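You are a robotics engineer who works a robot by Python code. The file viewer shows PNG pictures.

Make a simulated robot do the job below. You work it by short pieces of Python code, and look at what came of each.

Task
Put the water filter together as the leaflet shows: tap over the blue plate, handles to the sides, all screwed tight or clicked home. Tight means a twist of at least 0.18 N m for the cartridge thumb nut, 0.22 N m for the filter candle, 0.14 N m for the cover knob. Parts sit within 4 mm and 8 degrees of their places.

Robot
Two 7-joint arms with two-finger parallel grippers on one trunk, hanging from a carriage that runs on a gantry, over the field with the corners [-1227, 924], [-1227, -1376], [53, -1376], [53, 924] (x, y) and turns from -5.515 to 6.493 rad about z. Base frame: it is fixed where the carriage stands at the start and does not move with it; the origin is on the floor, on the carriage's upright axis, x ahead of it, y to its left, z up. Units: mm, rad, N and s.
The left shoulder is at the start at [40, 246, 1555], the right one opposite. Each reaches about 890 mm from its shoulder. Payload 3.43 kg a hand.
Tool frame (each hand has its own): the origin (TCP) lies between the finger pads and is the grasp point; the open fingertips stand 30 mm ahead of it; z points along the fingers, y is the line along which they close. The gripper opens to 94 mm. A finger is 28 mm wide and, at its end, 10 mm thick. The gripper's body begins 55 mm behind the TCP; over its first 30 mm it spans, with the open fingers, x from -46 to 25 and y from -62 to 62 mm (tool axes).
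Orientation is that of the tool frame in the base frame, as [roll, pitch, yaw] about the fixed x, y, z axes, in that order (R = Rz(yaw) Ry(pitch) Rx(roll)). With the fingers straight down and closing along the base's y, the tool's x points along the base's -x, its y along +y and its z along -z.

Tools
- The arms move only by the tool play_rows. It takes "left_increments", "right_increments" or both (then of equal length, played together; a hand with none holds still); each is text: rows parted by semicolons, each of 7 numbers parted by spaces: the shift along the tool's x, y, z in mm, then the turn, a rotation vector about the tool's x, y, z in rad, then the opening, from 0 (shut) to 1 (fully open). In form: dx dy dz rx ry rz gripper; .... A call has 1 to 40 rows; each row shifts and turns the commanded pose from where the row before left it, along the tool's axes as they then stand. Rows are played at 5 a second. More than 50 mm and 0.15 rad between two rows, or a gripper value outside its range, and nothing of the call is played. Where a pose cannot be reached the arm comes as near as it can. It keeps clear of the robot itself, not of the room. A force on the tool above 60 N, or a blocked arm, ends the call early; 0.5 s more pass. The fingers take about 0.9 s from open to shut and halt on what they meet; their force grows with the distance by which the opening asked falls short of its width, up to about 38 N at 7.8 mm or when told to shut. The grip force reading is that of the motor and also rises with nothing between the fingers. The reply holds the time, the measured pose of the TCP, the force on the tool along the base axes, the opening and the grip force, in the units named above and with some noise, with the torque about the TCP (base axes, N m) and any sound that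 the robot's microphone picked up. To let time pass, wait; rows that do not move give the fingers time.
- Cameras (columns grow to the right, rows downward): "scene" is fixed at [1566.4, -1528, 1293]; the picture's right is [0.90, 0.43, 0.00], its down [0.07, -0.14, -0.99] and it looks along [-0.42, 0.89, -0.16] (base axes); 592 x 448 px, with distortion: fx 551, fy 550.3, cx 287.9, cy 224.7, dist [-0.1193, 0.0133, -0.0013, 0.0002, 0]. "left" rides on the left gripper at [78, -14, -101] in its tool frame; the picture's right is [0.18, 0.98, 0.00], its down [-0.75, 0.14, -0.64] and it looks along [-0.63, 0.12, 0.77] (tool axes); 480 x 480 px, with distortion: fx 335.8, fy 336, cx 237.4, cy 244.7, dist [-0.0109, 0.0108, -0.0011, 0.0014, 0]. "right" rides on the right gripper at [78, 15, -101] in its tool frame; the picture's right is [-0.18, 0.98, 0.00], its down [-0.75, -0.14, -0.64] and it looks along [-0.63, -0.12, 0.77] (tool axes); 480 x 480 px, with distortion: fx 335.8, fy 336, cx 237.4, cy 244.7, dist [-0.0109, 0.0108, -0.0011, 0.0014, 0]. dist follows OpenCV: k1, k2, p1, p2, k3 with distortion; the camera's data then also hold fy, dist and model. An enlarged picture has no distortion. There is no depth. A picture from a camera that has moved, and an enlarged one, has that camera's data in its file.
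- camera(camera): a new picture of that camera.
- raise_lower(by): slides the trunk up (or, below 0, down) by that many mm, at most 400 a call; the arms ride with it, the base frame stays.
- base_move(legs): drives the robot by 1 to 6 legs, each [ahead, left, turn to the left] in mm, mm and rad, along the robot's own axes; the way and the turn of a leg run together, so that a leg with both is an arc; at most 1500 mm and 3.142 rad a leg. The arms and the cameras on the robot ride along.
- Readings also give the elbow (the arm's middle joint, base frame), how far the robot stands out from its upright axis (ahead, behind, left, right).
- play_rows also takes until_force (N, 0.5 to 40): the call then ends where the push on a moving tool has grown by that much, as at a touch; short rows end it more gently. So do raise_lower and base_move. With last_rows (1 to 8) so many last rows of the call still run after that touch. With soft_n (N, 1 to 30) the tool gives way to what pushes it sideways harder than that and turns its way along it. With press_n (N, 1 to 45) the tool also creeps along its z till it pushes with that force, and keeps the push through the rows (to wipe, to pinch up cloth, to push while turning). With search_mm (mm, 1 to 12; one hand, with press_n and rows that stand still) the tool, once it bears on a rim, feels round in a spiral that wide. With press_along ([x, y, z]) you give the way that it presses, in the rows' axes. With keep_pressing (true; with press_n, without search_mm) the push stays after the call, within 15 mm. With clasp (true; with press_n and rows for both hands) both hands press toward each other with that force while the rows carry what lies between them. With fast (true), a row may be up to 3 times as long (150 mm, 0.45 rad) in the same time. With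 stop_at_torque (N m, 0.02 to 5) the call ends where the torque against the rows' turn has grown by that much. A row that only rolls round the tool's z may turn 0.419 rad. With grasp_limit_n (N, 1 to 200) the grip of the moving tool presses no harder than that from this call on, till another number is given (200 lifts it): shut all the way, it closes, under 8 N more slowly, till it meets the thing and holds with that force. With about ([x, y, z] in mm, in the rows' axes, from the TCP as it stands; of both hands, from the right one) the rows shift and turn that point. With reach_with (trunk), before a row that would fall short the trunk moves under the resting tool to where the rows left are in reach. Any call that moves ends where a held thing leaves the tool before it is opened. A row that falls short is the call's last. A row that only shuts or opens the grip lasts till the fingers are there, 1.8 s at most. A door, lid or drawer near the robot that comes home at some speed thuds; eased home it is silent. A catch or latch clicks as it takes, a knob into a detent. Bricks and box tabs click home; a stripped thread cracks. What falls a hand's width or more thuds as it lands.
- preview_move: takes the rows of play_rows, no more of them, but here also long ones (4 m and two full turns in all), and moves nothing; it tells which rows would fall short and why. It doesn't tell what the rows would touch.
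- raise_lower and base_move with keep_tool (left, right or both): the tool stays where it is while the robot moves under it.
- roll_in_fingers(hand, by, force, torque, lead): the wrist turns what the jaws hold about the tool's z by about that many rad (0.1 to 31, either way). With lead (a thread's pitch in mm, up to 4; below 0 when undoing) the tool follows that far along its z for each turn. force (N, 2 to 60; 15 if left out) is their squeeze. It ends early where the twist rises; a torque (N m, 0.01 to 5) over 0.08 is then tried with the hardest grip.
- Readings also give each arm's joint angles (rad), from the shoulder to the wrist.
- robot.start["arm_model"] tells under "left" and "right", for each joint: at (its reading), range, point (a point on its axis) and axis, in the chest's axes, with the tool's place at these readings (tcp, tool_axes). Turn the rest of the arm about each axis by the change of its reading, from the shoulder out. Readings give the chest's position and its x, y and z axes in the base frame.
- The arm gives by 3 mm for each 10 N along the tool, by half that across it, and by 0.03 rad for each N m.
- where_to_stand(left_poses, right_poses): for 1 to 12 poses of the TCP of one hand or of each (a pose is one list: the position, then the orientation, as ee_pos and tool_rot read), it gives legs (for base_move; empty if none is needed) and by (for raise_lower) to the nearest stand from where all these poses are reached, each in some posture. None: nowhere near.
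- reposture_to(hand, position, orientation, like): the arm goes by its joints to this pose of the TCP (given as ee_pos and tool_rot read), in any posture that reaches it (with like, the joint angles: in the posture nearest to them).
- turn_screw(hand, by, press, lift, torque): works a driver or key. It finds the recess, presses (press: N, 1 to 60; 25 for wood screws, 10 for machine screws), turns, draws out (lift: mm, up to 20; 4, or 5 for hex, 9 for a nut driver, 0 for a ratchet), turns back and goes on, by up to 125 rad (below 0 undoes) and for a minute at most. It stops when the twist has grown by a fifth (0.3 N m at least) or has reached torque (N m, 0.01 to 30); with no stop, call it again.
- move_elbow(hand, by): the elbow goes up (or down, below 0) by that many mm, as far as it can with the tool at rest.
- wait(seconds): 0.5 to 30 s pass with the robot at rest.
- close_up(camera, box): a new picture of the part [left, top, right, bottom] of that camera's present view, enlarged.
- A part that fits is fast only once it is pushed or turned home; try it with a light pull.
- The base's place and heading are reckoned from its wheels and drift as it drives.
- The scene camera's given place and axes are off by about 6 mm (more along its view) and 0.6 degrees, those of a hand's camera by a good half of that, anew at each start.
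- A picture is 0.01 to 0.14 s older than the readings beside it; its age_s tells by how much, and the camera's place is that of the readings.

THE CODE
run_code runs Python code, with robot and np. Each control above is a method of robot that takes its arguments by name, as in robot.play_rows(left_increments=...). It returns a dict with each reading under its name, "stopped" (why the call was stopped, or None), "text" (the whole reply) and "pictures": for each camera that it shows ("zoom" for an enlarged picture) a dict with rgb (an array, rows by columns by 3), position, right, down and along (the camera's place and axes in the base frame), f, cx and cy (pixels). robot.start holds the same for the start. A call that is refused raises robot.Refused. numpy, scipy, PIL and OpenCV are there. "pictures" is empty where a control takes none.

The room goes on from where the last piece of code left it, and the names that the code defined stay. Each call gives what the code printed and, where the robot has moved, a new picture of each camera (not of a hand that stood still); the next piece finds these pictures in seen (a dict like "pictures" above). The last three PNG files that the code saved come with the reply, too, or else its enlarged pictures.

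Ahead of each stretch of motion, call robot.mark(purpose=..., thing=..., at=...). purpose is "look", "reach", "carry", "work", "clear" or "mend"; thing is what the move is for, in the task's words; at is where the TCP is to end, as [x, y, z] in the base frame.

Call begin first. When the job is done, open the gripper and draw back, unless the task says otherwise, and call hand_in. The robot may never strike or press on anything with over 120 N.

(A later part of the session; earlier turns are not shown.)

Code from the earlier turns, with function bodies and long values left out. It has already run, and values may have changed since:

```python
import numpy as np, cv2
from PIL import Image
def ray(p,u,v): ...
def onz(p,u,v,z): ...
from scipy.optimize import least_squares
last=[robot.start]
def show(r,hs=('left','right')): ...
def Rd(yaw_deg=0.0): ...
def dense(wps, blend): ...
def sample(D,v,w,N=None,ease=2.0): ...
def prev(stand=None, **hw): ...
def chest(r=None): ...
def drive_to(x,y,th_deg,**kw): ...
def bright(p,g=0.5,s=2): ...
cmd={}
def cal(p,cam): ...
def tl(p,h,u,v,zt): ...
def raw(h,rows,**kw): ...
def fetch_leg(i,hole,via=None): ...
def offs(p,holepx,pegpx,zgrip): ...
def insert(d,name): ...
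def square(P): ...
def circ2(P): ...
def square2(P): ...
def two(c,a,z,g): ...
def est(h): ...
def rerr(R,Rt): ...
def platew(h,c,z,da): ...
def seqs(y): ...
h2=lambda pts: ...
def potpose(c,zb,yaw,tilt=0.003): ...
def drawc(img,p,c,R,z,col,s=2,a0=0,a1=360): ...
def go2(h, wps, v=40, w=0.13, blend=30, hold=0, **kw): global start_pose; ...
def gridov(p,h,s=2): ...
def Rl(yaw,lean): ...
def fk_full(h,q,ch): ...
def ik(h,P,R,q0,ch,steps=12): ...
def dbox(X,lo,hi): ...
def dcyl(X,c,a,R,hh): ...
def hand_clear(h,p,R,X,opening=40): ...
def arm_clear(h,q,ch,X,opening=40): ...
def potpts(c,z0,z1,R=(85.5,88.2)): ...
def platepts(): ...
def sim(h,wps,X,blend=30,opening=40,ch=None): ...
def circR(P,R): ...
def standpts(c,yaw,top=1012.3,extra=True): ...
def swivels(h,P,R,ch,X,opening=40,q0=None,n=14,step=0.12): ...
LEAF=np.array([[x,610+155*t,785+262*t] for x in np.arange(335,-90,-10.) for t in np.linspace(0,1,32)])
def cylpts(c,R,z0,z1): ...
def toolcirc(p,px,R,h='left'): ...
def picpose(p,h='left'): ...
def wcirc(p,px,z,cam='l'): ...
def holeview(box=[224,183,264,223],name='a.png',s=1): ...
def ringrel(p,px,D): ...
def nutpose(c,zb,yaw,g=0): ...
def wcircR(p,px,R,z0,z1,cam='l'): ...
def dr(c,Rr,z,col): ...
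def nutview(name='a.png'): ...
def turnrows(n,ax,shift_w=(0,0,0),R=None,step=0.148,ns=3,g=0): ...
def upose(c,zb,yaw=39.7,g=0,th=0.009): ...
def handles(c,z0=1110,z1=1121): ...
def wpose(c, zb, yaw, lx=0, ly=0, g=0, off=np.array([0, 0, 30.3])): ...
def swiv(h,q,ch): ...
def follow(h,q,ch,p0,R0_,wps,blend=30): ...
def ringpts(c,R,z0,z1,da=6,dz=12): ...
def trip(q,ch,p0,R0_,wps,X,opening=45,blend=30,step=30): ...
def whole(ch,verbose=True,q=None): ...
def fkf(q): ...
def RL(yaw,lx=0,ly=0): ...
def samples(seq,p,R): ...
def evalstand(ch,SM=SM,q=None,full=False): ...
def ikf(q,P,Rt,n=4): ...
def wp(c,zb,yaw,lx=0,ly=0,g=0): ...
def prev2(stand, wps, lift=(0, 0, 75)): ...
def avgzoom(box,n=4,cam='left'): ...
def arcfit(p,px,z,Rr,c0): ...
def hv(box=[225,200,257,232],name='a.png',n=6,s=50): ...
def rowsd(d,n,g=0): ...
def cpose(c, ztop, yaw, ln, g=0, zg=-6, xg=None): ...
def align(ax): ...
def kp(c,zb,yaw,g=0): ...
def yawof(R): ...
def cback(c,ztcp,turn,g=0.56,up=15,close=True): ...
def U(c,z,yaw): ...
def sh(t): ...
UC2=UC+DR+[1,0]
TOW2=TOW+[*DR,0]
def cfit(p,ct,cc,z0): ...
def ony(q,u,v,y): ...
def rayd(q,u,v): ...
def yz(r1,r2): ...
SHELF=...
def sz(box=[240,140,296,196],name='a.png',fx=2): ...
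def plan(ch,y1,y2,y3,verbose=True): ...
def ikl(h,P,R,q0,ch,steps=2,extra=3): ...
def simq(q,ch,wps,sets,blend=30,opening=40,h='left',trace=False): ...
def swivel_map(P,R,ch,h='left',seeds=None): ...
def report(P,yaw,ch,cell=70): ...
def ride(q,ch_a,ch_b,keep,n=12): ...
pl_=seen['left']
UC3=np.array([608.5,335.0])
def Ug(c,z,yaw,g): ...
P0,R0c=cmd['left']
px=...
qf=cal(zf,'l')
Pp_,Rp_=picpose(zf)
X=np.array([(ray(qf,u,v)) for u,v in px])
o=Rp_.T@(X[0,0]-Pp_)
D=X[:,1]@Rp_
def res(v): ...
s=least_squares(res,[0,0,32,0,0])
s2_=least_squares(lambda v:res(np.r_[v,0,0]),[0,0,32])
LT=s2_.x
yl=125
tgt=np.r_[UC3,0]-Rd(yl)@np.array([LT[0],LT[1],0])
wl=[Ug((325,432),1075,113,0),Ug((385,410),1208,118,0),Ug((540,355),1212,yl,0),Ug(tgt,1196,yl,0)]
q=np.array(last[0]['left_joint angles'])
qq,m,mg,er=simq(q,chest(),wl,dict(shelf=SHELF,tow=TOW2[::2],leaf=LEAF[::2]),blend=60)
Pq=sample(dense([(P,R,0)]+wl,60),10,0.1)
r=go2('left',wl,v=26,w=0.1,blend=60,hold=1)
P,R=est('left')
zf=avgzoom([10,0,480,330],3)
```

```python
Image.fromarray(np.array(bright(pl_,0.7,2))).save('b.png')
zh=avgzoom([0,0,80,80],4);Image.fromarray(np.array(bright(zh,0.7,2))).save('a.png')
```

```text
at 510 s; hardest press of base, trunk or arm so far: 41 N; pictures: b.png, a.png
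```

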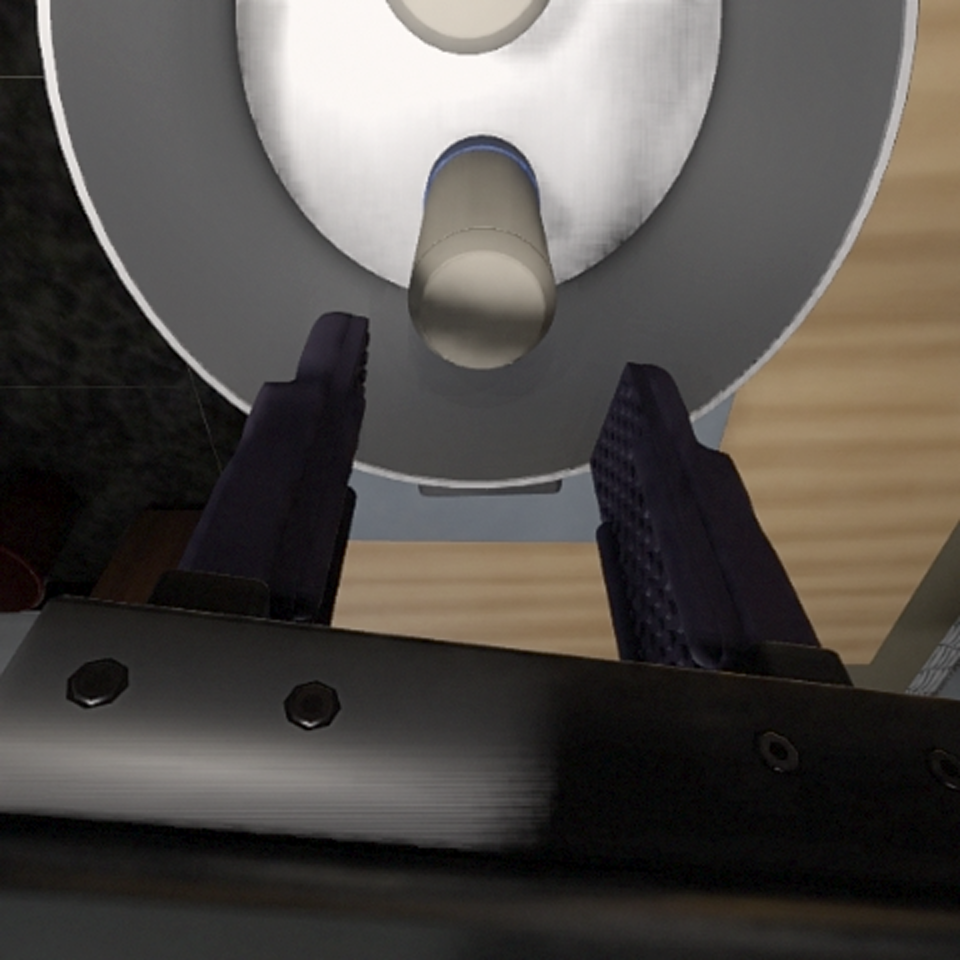

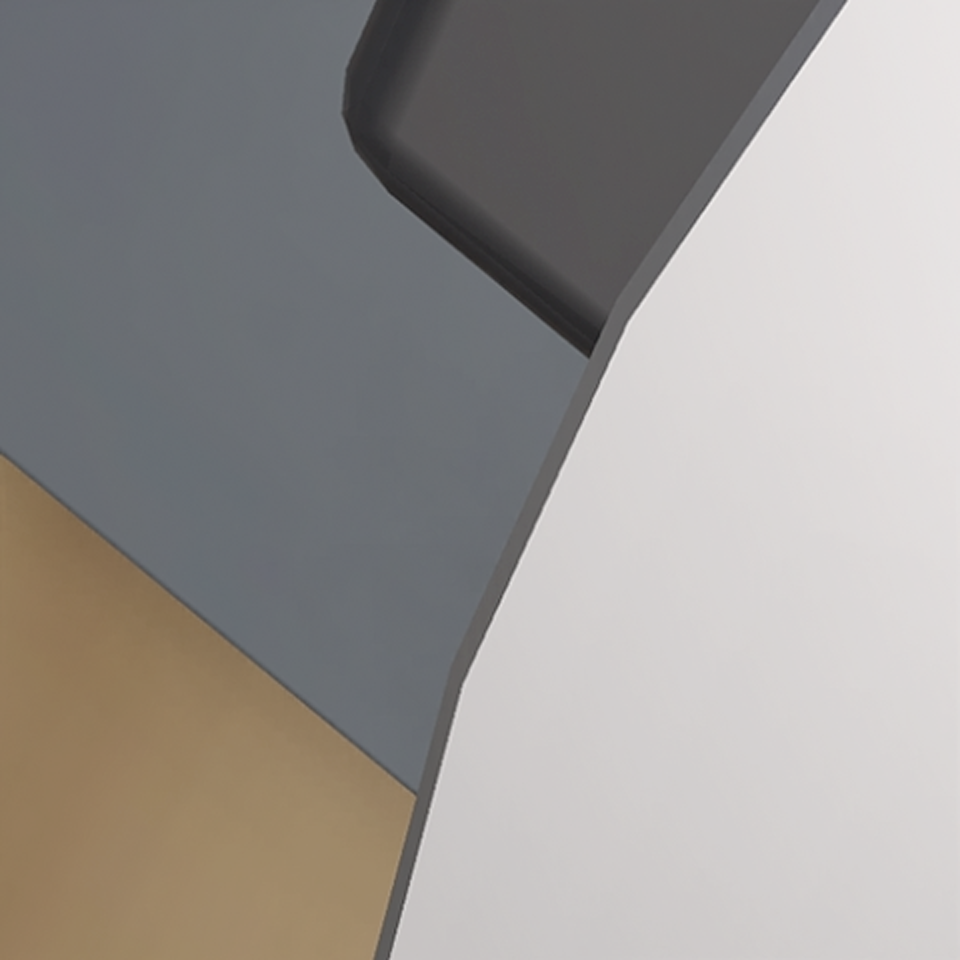

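```python
px=[(u/2,v/2) for u,v in [(37,2),(44,78),(66,180),(105,270),(160,338),(245,413),(355,470),(430,486),(490,489),(590,473),(698,420),(780,347),(850,240),(895,130),(919,5)]]
c_,r_,e_=wcirc(pl_,px,1143.5);print(c_,r_,e_)
ql=cal(pl_,'l');print(np.round([np.linalg.norm(onz(ql,u,v,1143.5)[:2]-c_)-r_ for u,v in px],1))
for u,v in [(419,486),(423,494),(559,492),(562,482)]: print(onz(ql,u/2,v/2,1120)[:2]-c_)
qh=cal(zh,'l')
for u,v in [(392,193),(590,358),(346,70),(378,0),(398,135)]: print(onz(qh,u/2,v/2,1120))
print(picpose(zh)[0])
print(wcirc(zf,[(u/2,v/2) for u,v in [(95,0),(55,110),(37,240),(51,361),(85,440),(127,498),(200,568),(255,604),(640,627),(720,588),(800,525),(870,430),(913,330),(927,245),(915,140),(885,60),(849,0)]],picpose(zf)[0][2]-31.8))
```

```text
[604.89 331.56] 88.47653731571756 1.5783974006197639
[-0.9 -0.6  0.6  1.6  0.1 -0.7 -0.2 -0.4 -0.1  0.5  0.3  0.  -0.7 -0.1
  0.6]
[106.58 -19.2 ]
[110.21 -18.01]
[109.16  29.42]
[104.66  30.11]
[ 713.71  361.37 1120.  ]
[ 706.32  361.08 1120.  ]
[ 716.47  358.98 1120.  ]
[ 716.56  356.17 1120.  ]
[ 714.32  359.52 1120.  ]
[ 604.52  339.03 1197.11]
(array([605.4 , 339.53]), np.float64(90.5463647524323), np.float64(1.5161235930540755))
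at 510 s; hardest press of base, trunk or arm so far: 41 N; pictures: none, as the robot has not moved
```

```python
P0,R0c=cmd['left'];print(P0)
r=go2('left',[(P0+[0.8,-7.4,-6],R0c,0)],v=4,hold=1,until_force=4)
P,R=est('left');print(P,yawof(R),R[:,2])
zs=sz([240,150,296,196],'b.png',2)
zh=avgzoom([0,0,80,80],4);Image.fromarray(np.array(bright(zh,0.7,2))).save('a.png');print(picpose(zh)[0])
```

```text
[ 607.84  334.67 1199.  ]
rows 6
t 510.9 stopped: None
left pos [604.5, 329.8, 1191.5] rot [-3.139, -0.004, -0.954] F [0.7, 0.4, -1.1] T [-0.01, 0.01, 0.01] open 4.7 grip 38.4
   q [-0.572, 2.257, -0.826, 1.724, -0.044, 0.401, -0.998] elbow [433.9, 338.1, 1698.9]
  | left joints allow a turn about the tool's z of: [2.443, -4.538]
  | hardest press of base, trunk or arm so far: 41 N
[ 604.79  330.71 1191.34] 125.23978892192619 [ 0. -0. -1.]
[ 605.08  331.61 1191.18]
at 511 s; hardest press of base, trunk or arm so far: 41 N; pictures: scene, left, b.png, a.png
```

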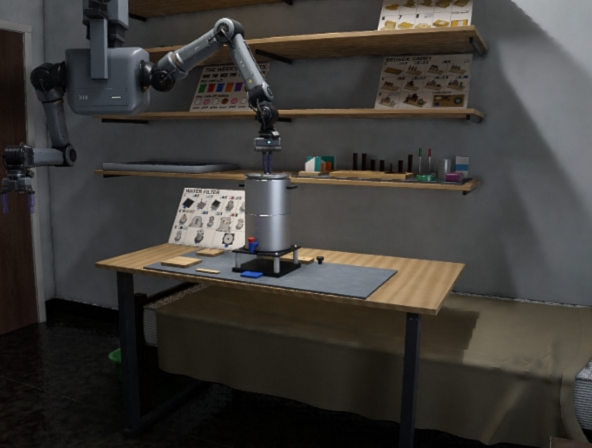

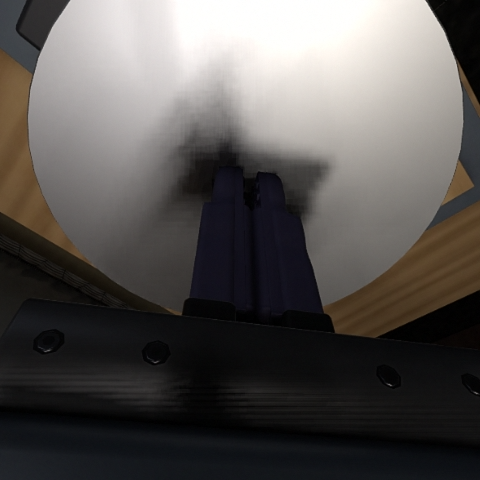

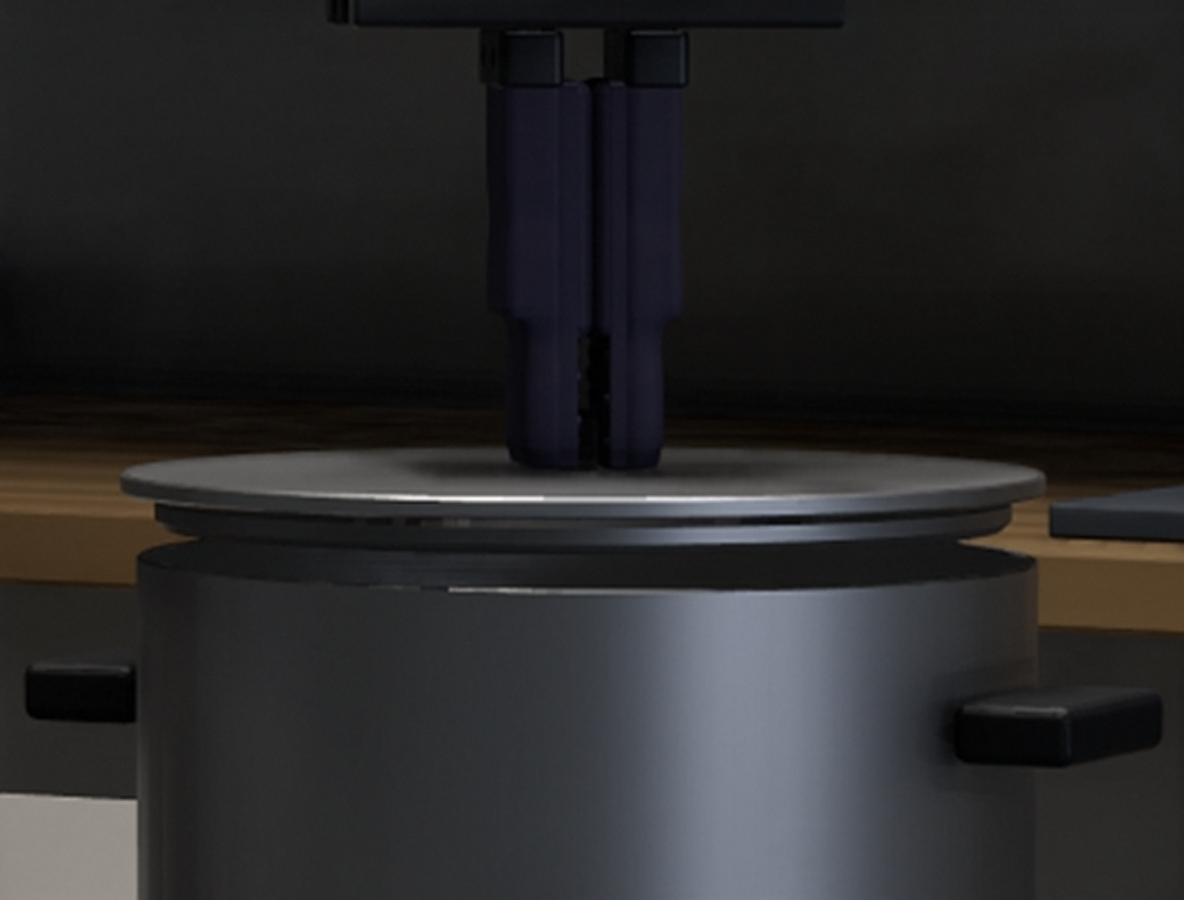

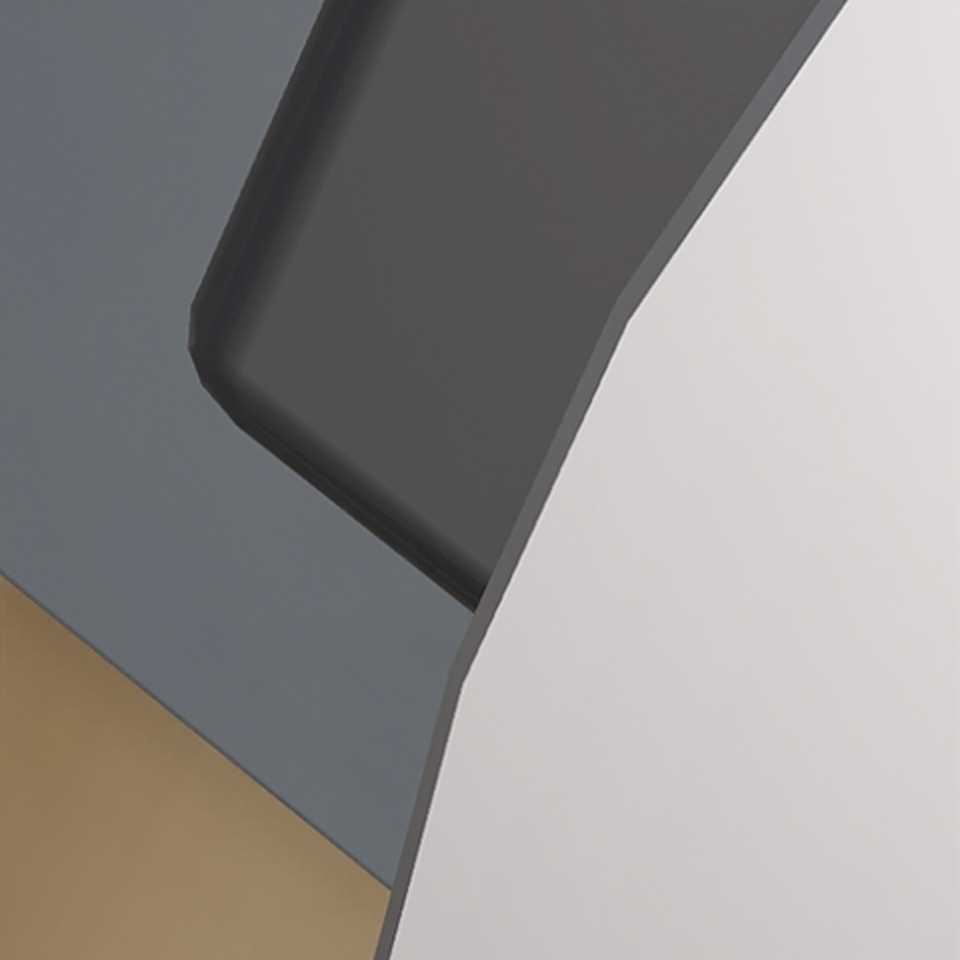

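```python
P0,R0c=cmd['left']
r=go2('left',[(P0+[0.3,0.2,-17],R0c,0)],v=1.8,hold=1,until_force=5)
P,R=est('left');print(P,yawof(R),R[:,2])
zs=sz([240,150,296,196],'b.png',2)
```

```text
rows 13
t 513.5 stopped: stopped in row 11 (left hand): the force on the tool changed by as much as was asked; the commanded pose now lies on the row's line, as far along as the tool got
left pos [605.2, 330.3, 1178.6] rot [-3.138, -0.001, -0.956] F [-0.2, 0.4, -0.5] T [0.03, 0.04, 0.0] open 4.7 grip 38.0
   q [-0.607, 2.229, -0.792, 1.702, -0.054, 0.391, -1.002] elbow [437.3, 339.9, 1690.4]
  | left joints allow a turn about the tool's z of: [2.443, -4.538]
  | hardest press of base, trunk or arm so far: 41 N
  | stopped in row 11 (left hand): the force on the tool changed by as much as was asked; the commanded pose now lies on the row's line, as far along as the tool got
[ 605.5   330.28 1179.06] 125.18665828718395 [ 0.  0. -1.]
at 514 s; hardest press of base, trunk or arm so far: 41 N; pictures: scene, left, b.png
```

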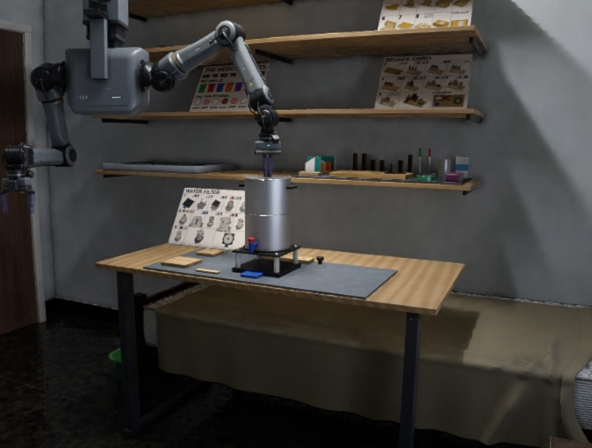

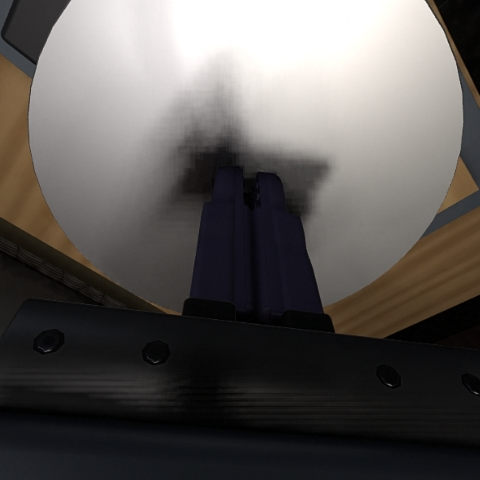

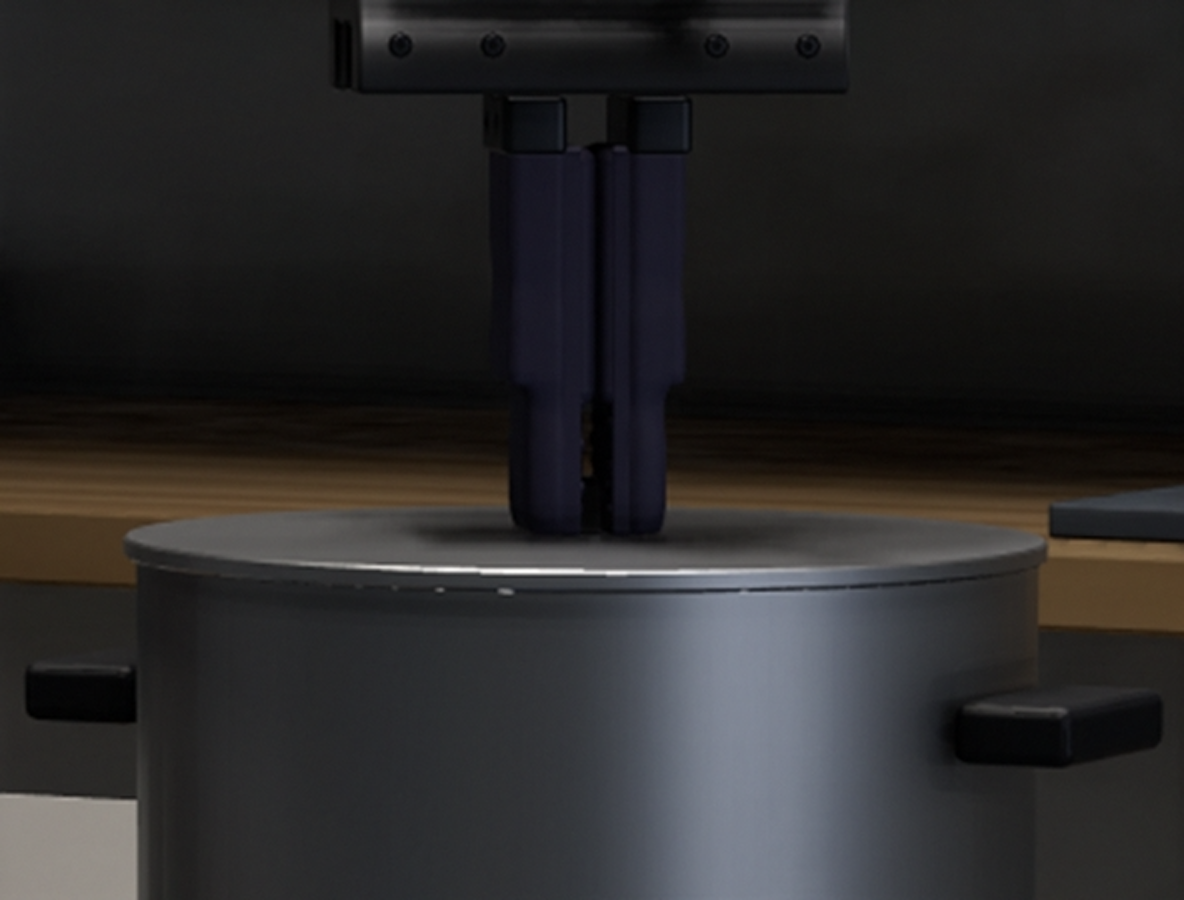

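```python
PL,RL_=est('left');UC4=PL[:2]+np.array([0.4,0.5]);print(UC4)
TOW3=np.vstack([TOW2+np.r_[UC4-UC2,0]]+[np.array([[UC4[0]+r*np.cos(a),UC4[1]+r*np.sin(a),1148] for a in np.linspace(0,6.28,40)]) for r in (30,60,90)])
sets=dict(shelf=SHELF[::2],tow=TOW3[::2])
ch0=chest();q0=np.array(last[0]['left_joint angles'])
qa,m,mg,er=simq(q0,ch0,[(PL+[0,0,40],RL_)],sets);print(np.round(qa,2))
def plan2(ch,yk=195,yt=345):
    p,R,_,_=fk_full('left',qa,ch);y0=yawof(R)
    legs=dict(toknob=[U((760,510),1000,y0+(yk-y0)*0.7),U((751,520),900,yk),U((751,520),833,yk)],
      back=[U((753,520),900,yk),U((755,505),1200,yk+(yt-yk)*0.55),U((660,395),1228,yk+(yt-yk)*0.85),U(UC4,1215,yt)],
      screw=[U(UC4,1203,yt)]+[U(UC4,1203,yt-a) for a in range(40,330,40)])
    q=qa;print('  start',np.round(p))
    for k,w in legs.items():
        q,m,mg,er=simq(q,ch,w,sets,blend=50);print('  ',k,np.round(q,2).tolist(),m,'lim',mg[:6].min(),int(mg[:6].argmin())+1,er)
for st in [(50,330,1490,-63.4),(50,380,1500,-63.4),(50,430,1510,-63.4),(0,400,1460,-63.4)]:
    print(st);plan2(np.array([st[0],st[1],st[2],np.radians(st[3])]))
```

```text
[605.9  330.78]
[-0.51  2.31 -0.88  1.76 -0.04  0.44 -0.99]
(50, 330, 1490, -63.4)
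  start [ 764.  413. 1161.]
   toknob [-0.06, 1.07, -0.71, 0.66, -0.69, 0.2, -0.84] {'shelf': (160, 'elbow', [752, 519, 897]), 'tow': (54, 'body', [763, 446, 1106])} lim 0.28 2 0.0
   back [-0.11, 2.41, -0.7, 2.31, -0.47, 0.2, 3.0] {'shelf': (148, 'elbow', [673, 410, 1223]), 'tow': (68, 'fore', [751, 520, 842])} lim 0.11 2 0.0
   screw [-0.34, 2.57, -0.73, 2.31, -0.16, 0.18, -2.52] {'shelf': (154, 'elbow', [606, 331, 1206]), 'tow': (110, 'body', [606, 331, 1203])} lim 0.0 2 0.0
(50, 380, 1500, -63.4)
  start [ 764.  463. 1171.]
   toknob [0.03, 0.96, -0.5, 0.57, -0.82, 0.0, -1.04] {'shelf': (104, 'elbow', [754, 516, 936]), 'tow': (74, 'body', [751, 520, 833])} lim 0.28 2 0.0
   back [-1.15, 1.45, 1.05, 2.16, -1.47, -0.1, 2.88] {'shelf': (42, 'elbow', [738, 486, 1201]), 'tow': (78, 'body', [751, 520, 842])} lim 0.0 1 47.6
   screw [-1.15, 1.45, 1.03, 2.15, -1.47, -0.11, -2.7] {'shelf': (126, 'elbow', [606, 325, 1198]), 'tow': (93, 'body', [606, 331, 1203])} lim 0.0 1 17.7
(50, 430, 1510, -63.4)
  start [ 764.  513. 1181.]
   toknob [0.14, 0.84, -0.31, 0.44, -0.87, -0.2, -1.23] {'shelf': (61, 'elbow', [754, 516, 938]), 'tow': (74, 'body', [751, 520, 833])} lim 0.0 1 32.3
   back [-0.88, 1.63, 0.76, 2.11, -1.44, -0.03, 3.0] {'shelf': (21, 'elbow', [754, 509, 1110]), 'tow': (78, 'body', [751, 520, 842])} lim 0.0 1 29.2
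   screw [-0.85, 1.65, 0.68, 2.1, -1.4, -0.04, -2.6] {'shelf': (124, 'elbow', [606, 331, 1203]), 'tow': (110, 'body', [606, 331, 1203])} lim 0.05 5 0.0
(0, 400, 1460, -63.4)
  start [ 714.  483. 1131.]
   toknob [0.39, 0.93, -0.79, 0.22, -0.93, 0.13, -1.14] {'shelf': (106, 'elbow', [754, 517, 928]), 'tow': (46, 'fore', [751, 520, 833])} lim 0.0 1 77.0
   back [-1.15, 1.46, 1.19, 2.0, -1.47, 0.01, 2.71] {'shelf': (50, 'elbow', [717, 461, 1211]), 'tow': (65, 'fore', [751, 520, 842])} lim 0.0 1 58.7
   screw [-1.15, 1.52, 1.1, 1.97, -1.47, -0.03, -2.82] {'shelf': (102, 'elbow', [608, 318, 1197]), 'tow': (77, 'body', [606, 331, 1203])} lim 0.0 1 33.9
at 514 s; hardest press of base, trunk or arm so far: 41 N; pictures: none, as the robot has not moved
```

```python
robot.mark(purpose='clear',thing='cover lid',at=[605,330,1219])
r=raw('left','0 0 0 0 0 0 0.25;0 0 -1 0 0 0 0.3;0 0 -9 0 0 0 0.4;0 0 -20 0 0 0 0.5;0 0 -10 0 0 0 0.56')
zs=sz([240,150,296,196],'b.png',2)
zl=avgzoom([205,130,285,210],4);Image.fromarray(np.array(bright(zl,0.8,2))).save('a.png');print(picpose(zl)[0],est('left')[0])
```

```text
t 515.6 stopped: None
left pos [608.3, 330.7, 1220.9] rot [-3.138, -0.003, -0.956] F [-0.2, 0.2, -0.1] T [-0.04, 0.02, -0.01] open 52.7 grip 0.1
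   q [-0.508, 2.309, -0.871, 1.747, -0.049, 0.449, -0.998] elbow [421.9, 336.4, 1719.5]
  | left joints allow a turn about the tool's z of: [2.269, -4.538]
  | hardest press of base, trunk or arm so far: 41 N
[ 607.63  330.08 1221.3 ] [ 607.97  330.39 1221.1 ]
at 516 s; hardest press of base, trunk or arm so far: 41 N; pictures: scene, left, b.png, a.png
```

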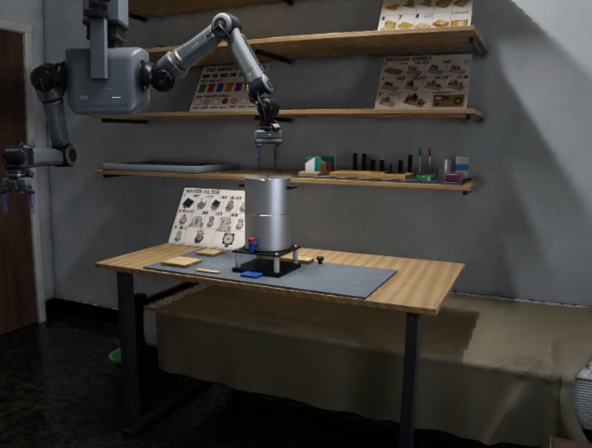

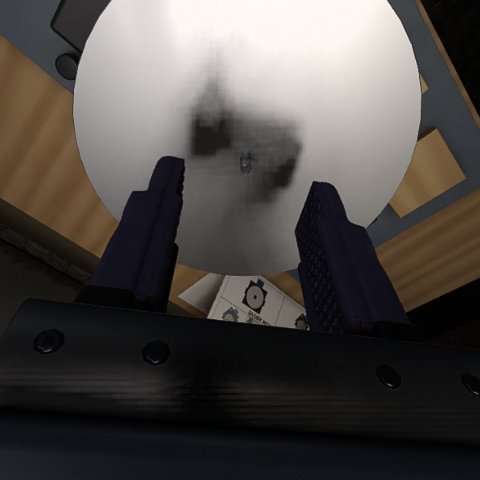

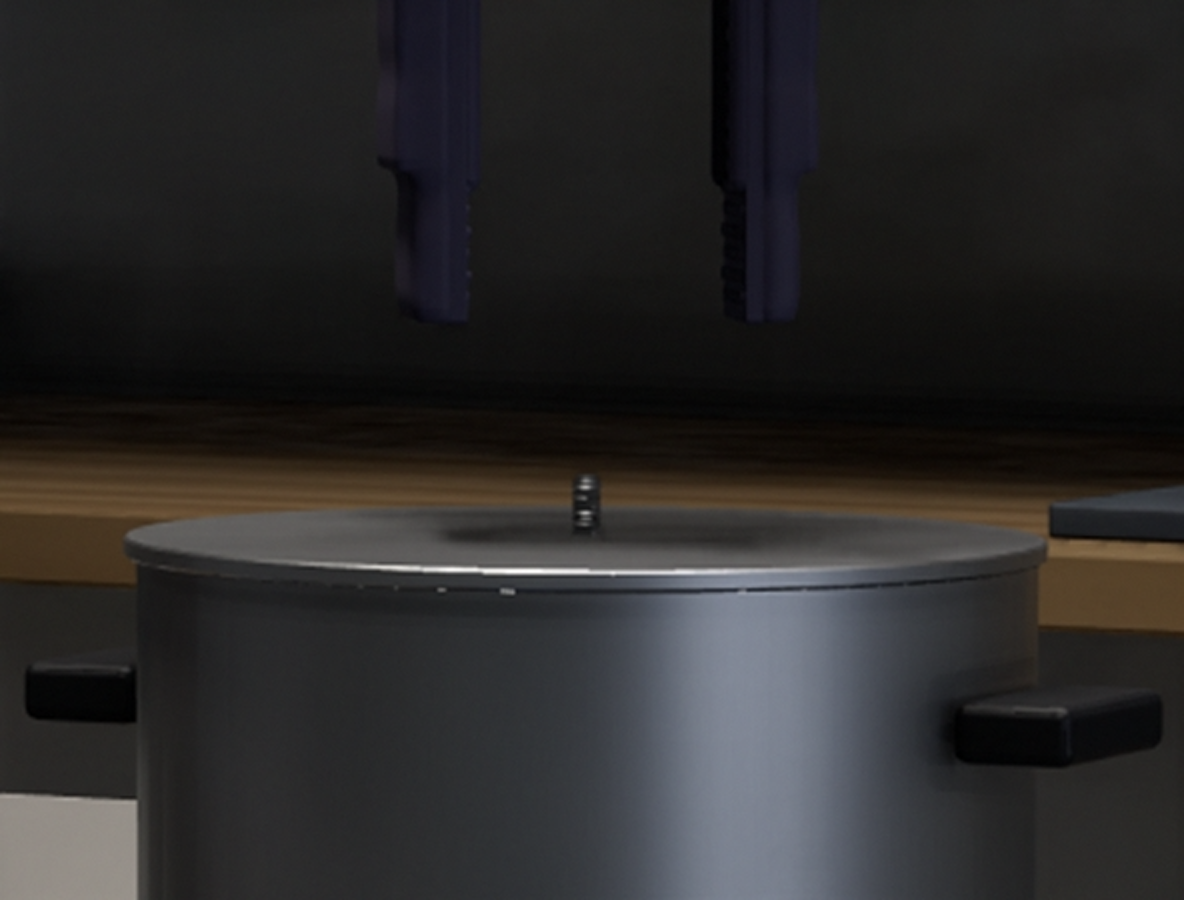

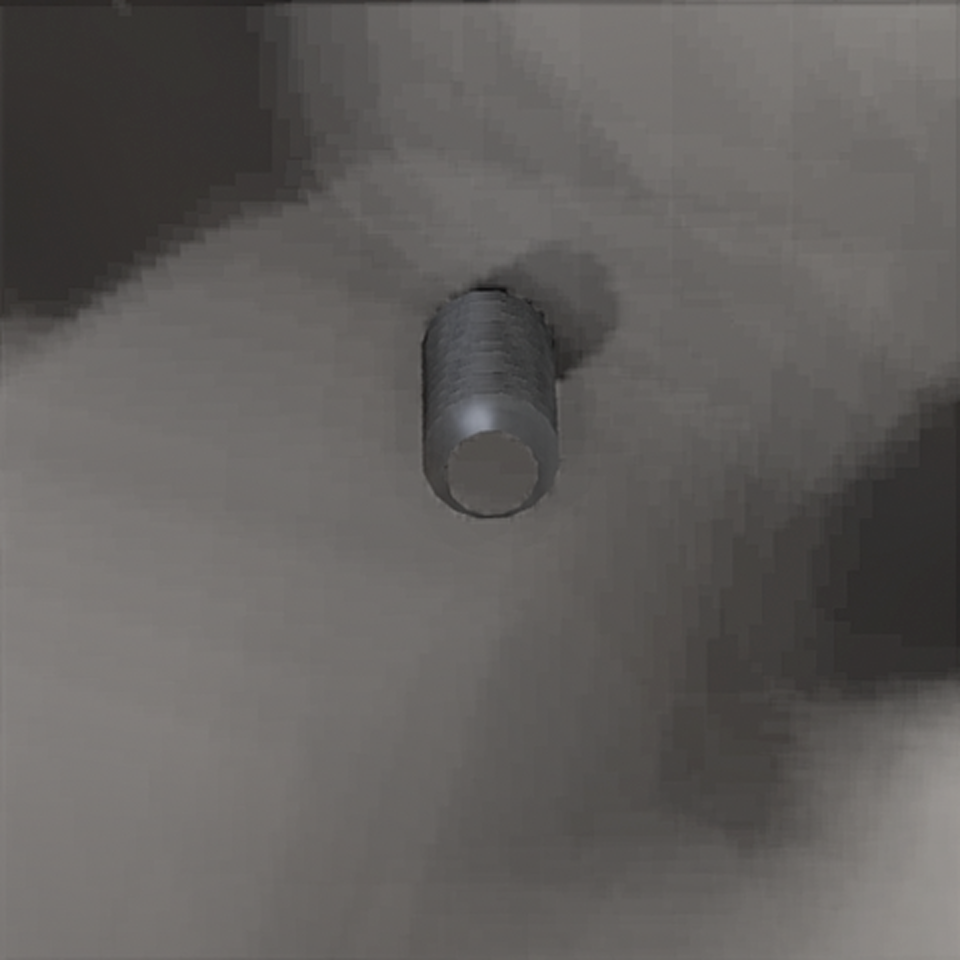

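```python
ql=cal(zl,'l');print('stud',onz(ql,492/2,473/2,1159.5),onz(ql,488/2,350/2,1147.5))
print('knob',onz(cal(seen['left'],'l'),68,67,817))
robot.mark(purpose='reach',thing='cover knob',at=[751,520,833])
r=drive_to(49,335,-63.6)
P,R=est('left');print(P)
if P[0]>745 and P[1]>400:
    r=robot.raise_lower(by=float(1490-chest()[2]));show(r);print(chest())
cmd.pop('left',None);cmd.pop('right',None)
P,R=est('left');print(P,yawof(R))
```

```text
stud [ 604.87  330.82 1159.5 ] [ 604.87  330.84 1147.5 ]
knob [752.63 517.06 817.  ]
t 517.4 stopped: None
left pos [764.6, 414.8, 1221.0] rot [-3.137, -0.003, -0.961] F [0.8, 0.9, -0.1] T [-0.01, -0.02, 0.03] open 52.7 grip 0.0
   q [-0.508, 2.307, -0.869, 1.745, -0.049, 0.449, -0.998] elbow [579.6, 420.7, 1721.3]
right pos [-52.5, -61.2, 1045.9] rot [3.141, 0.0, 2.036] F [0.1, -0.8, -1.1] T [0.0, -0.01, 0.0] open 91.9 grip 0.0
   q [-0.347, -0.105, 0.176, 2.059, -0.283, -1.703, 0.079] elbow [-167.0, 283.3, 1216.9]
  | hardest press of base, trunk or arm so far: 41 N
[47.8, 335.2, -1.103] [47.3, 335.3, 1548.3]
[ 764.38  415.31 1221.1 ]
t 518.7 stopped: None
left pos [765.6, 415.1, 1162.2] rot [-3.137, -0.003, -0.961] F [-1.0, -0.5, -0.5] T [-0.01, -0.05, -0.03] open 52.7 grip 0.1
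   q [-0.511, 2.306, -0.867, 1.745, -0.049, 0.447, -0.998] elbow [578.9, 423.0, 1664.1]
right pos [-50.6, -61.7, 987.3] rot [3.141, 0.0, 2.036] F [-0.3, 0.2, -0.3] T [-0.01, 0.0, 0.01] open 91.9 grip 0.1
   q [-0.349, -0.105, 0.175, 2.058, -0.283, -1.7, 0.079] elbow [-167.6, 280.1, 1163.3]
  | hardest press of base, trunk or arm so far: 41 N
[  48.   334.7 1491.    -1.1]
[ 764.98  415.85 1162.03] 124.96593216831455
at 519 s; hardest press of base, trunk or arm so far: 41 N; pictures: scene, right, left
```

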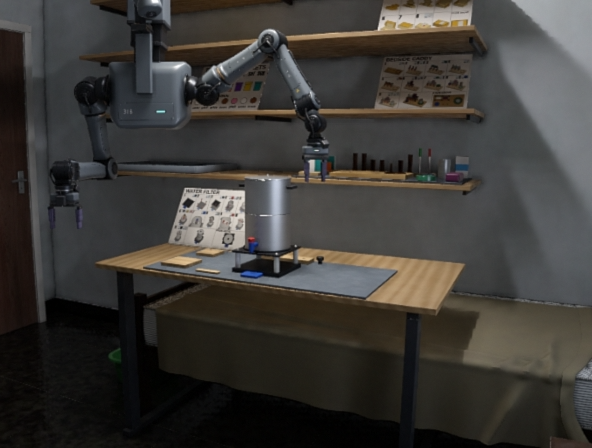

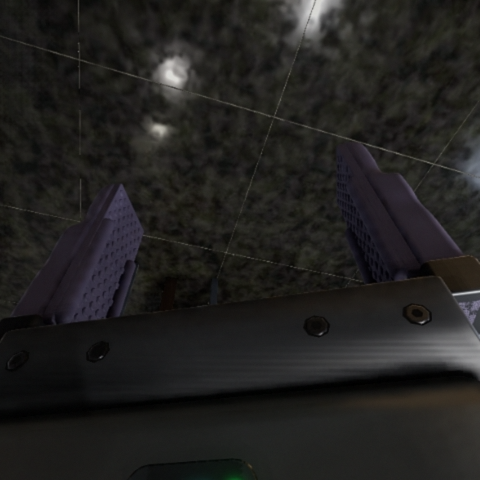

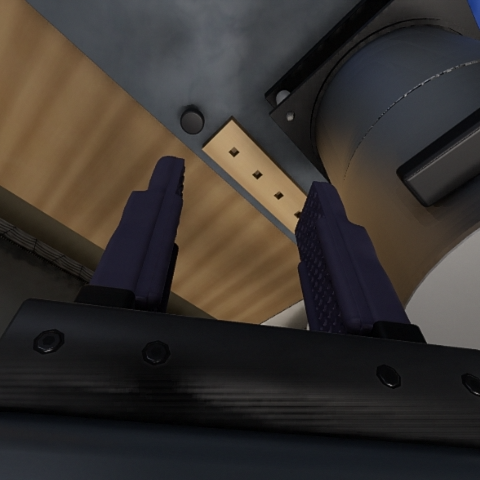

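```python
zk=avgzoom([162,92,222,152],4);Image.fromarray(np.array(bright(zk,0.6,1))).save('a.png')
KN2=onz(cal(seen['left'],'l'),192,122.5,817);print(KN2)
P,R=est('left');cmd['left']=(P,R)
wk=[Ug((772,490),1050,160,0.56),Ug((754,518),940,188,0.56),Ug(KN2,880,195,0.56)]
q=np.array(last[0]['left_joint angles'])
qq,m,mg,er=simq(q,chest(),wk+[Ug(KN2,832,195,0.56)],dict(shelf=SHELF,tow=TOW3),blend=60,opening=53);print(np.round(qq,2),m,mg,er)
print(sim('left',wk+[Ug(KN2,832,195,0.56)],TOW3,blend=60,opening=53))
print(prev(None,left=wk+[Ug(KN2,828,195,0.56)]))
```

```text
[751.41 518.4  817.  ]
[-0.02  1.04 -0.67  0.61 -0.73  0.17 -0.91] {'shelf': (153, 'elbow', [754, 517, 929]), 'tow': (54, 'body', [751, 518, 832])} [0.52 0.28 1.7  0.57 0.73 1.57 2.03] 0.0
{'fore': (59.6, [751.0, 518.0, 832.0]), 'elbow': (117.9, [751.0, 518.0, 832.0]), 'j5': (80.6, [751.0, 518.0, 832.0]), 'j6': (93.7, [763.0, 504.0, 994.0]), 'body': (54.5, [751.0, 518.0, 832.0]), 'cam': (155.5, [768.0, 451.0, 1109.0]), 'fing': (41.3, [765.0, 419.0, 1158.0])}
every row is in reach
at 519 s; hardest press of base, trunk or arm so far: 41 N; pictures: scene, a.png
```

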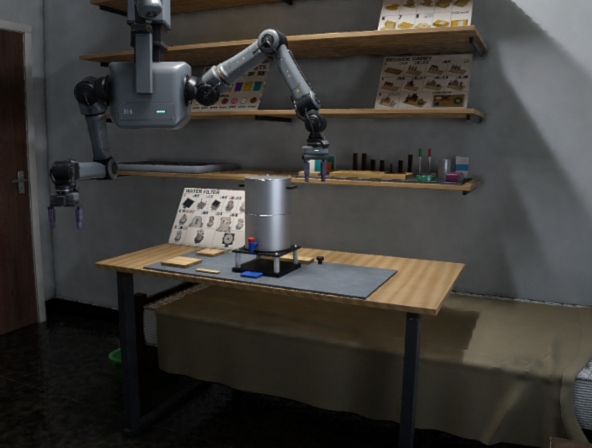

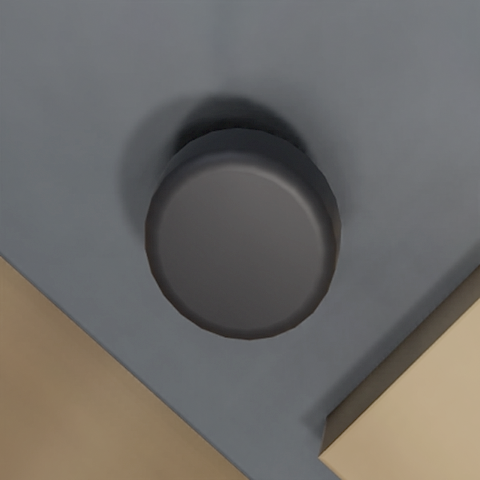

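```python
r=go2('left',wk,v=28,w=0.12,blend=60)
P,R=est('left');print(P,yawof(R))
q=np.array(last[0]['left_joint angles']);print(arm_clear('left',q,chest(),TOW3,53))
zk=avgzoom([190,110,300,220],4);Image.fromarray(np.array(bright(zk,0.6,2))).save('a.png');print(picpose(zk)[0])
zs=sz([298,232,342,270],'b.png',2)
```

```text
rows 14
t 522.0 stopped: None
left pos [751.8, 519.4, 882.1] rot [-3.138, -0.001, 0.261] F [1.5, 0.7, 0.8] T [-0.01, 0.0, 0.02] open 52.7 grip 0.0
   q [-0.272, 1.236, -0.576, 0.958, -0.674, 0.154, -0.686] elbow [564.9, 559.8, 1361.1]
  | left joints allow a turn about the tool's z of: [2.618, -6.283]
  | hardest press of base, trunk or arm so far: 41 N
[751.64 519.71 881.41] -165.08813615764916
{'fore': 85.3, 'elbow': 186.8, 'j5': 88.5, 'j6': 108.0, 'body': 86.1, 'cam': 198.7, 'fing': 64.3}
[751.47 520.02 880.72]
at 522 s; hardest press of base, trunk or arm so far: 41 N; pictures: scene, left, a.png, b.png
```

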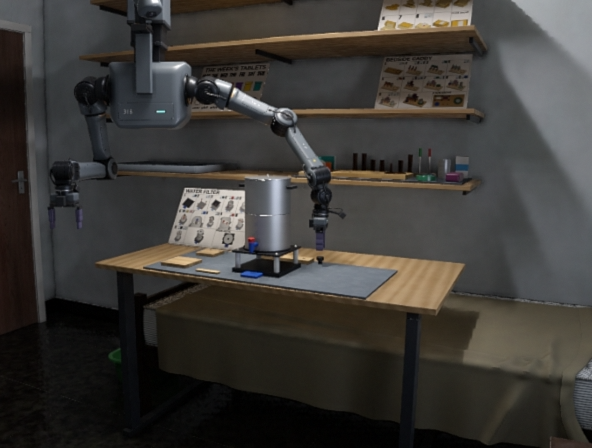

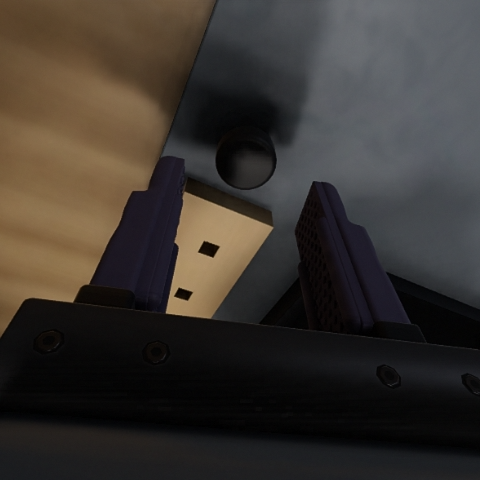

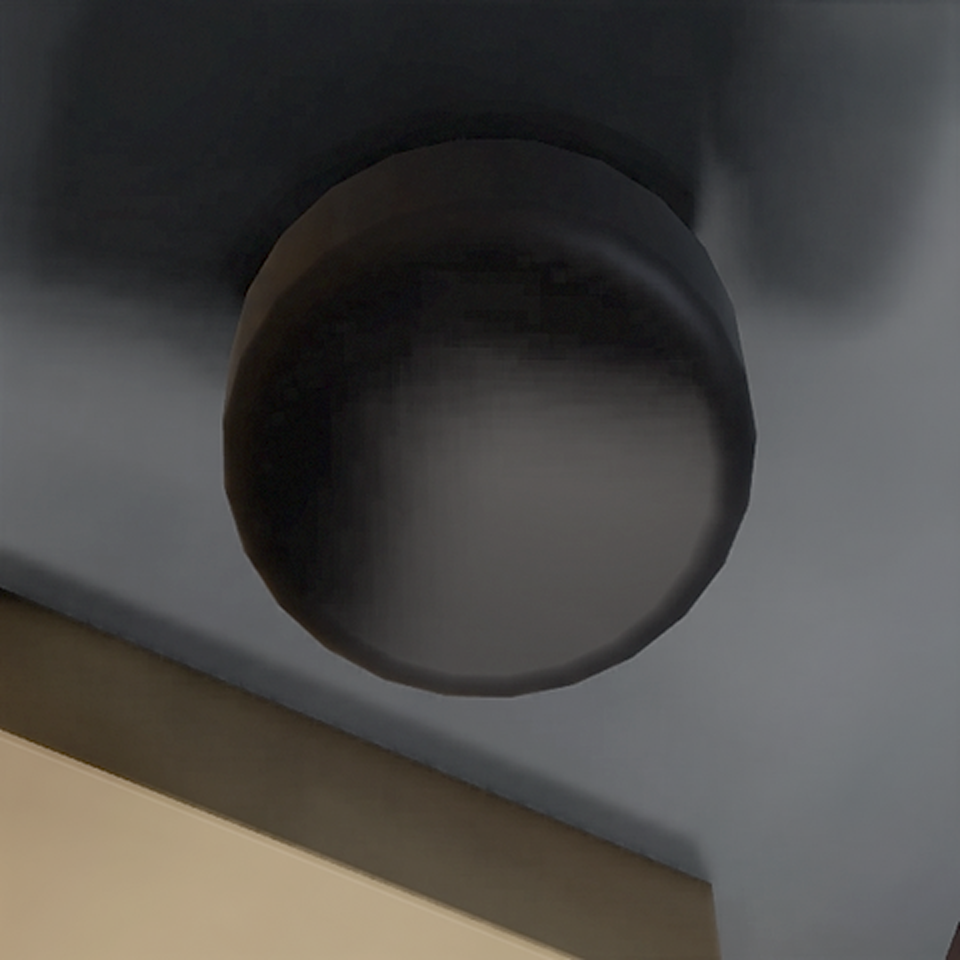

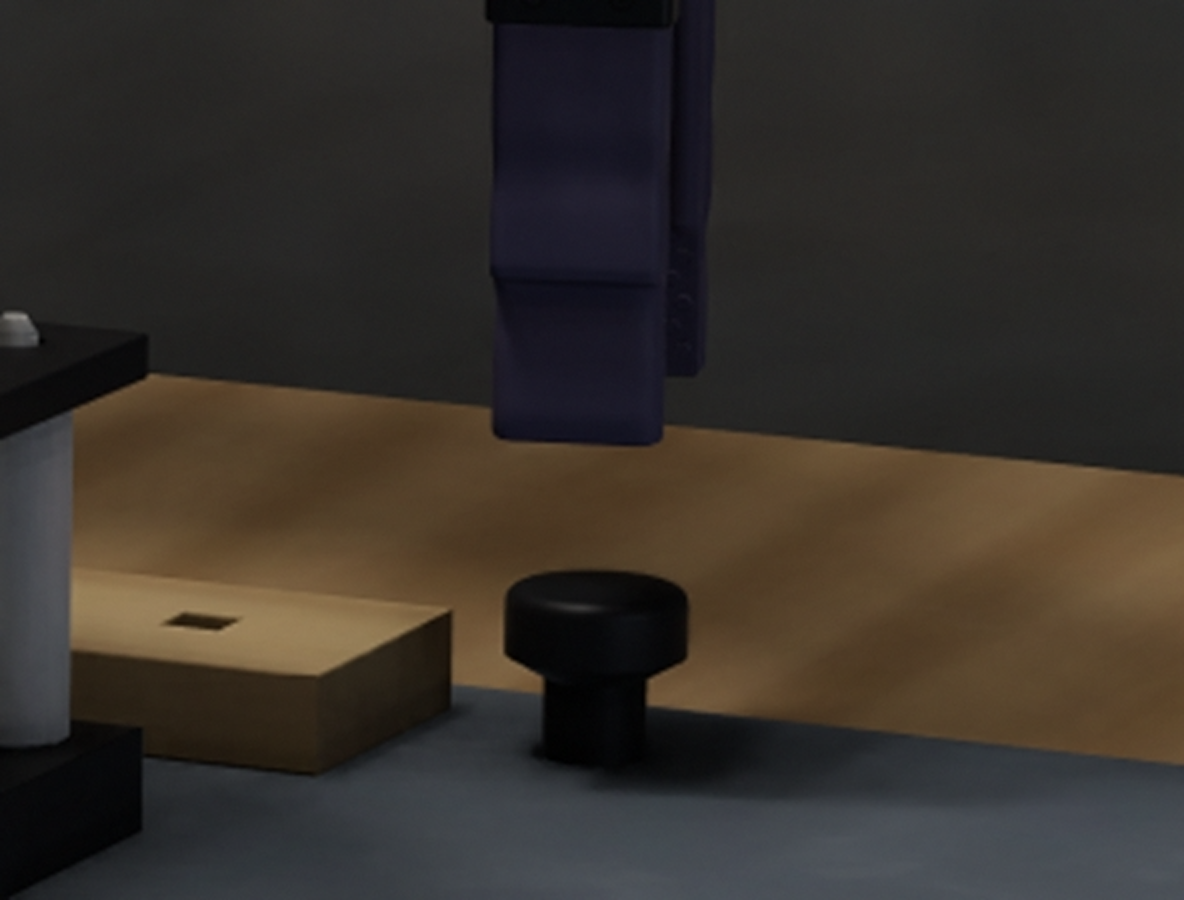

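```python
px=[(u/2,v/2) for u,v in [(224,420),(226,490),(243,552),(278,607),(327,650),(385,680),(447,694),(515,696),(577,683),(637,656),(688,617),(726,565),(749,503),(756,438)]]
for zz_ in (816,817,818): print(zz_,wcirc(zk,px,zz_))
c_=wcirc(zk,px,817)[0];off=c_-picpose(zk)[0][:2];print(off)
P,R=est('left');cmd['left']=(P,R)
tg=P[:2]+off
r=go2('left',[Ug(tg,860,195,0.52),Ug(tg,834,195,0.48)],v=8,blend=10,hold=1,until_force=4)
P,R=est('left');print(P,yawof(R))
zk=avgzoom([190,150,310,270],4);Image.fromarray(np.array(bright(zk,0.5,2))).save('a.png');print(picpose(zk)[0])
zs=sz([306,244,334,270],'b.png',2)
```

```text
816 (array([751.48, 518.41]), np.float64(16.025161204958387), np.float64(0.13465382476897503))
817 (array([751.91, 518.65]), np.float64(15.926186992856909), np.float64(0.13382217908177907))
818 (array([752.35, 518.88]), np.float64(15.827212780713804), np.float64(0.13299053340666056))
[ 0.44 -1.38]
rows 9
t 524.8 stopped: None
left pos [751.3, 515.3, 832.0] rot [3.135, -0.002, 0.259] F [0.6, -0.5, -0.4] T [0.04, 0.03, 0.0] open 45.8 grip 0.1
   q [-0.03, 1.056, -0.714, 0.639, -0.702, 0.187, -0.862] elbow [545.8, 519.6, 1305.1]
  | left joints allow a turn about the tool's z of: [3.316, -6.283]
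  | hardest press of base, trunk or arm so far: 41 N
[750.86 515.63 831.82] -165.21847841221404
[750.41 515.96 831.65]
at 525 s; hardest press of base, trunk or arm so far: 41 N; pictures: scene, left, a.png, b.png
```

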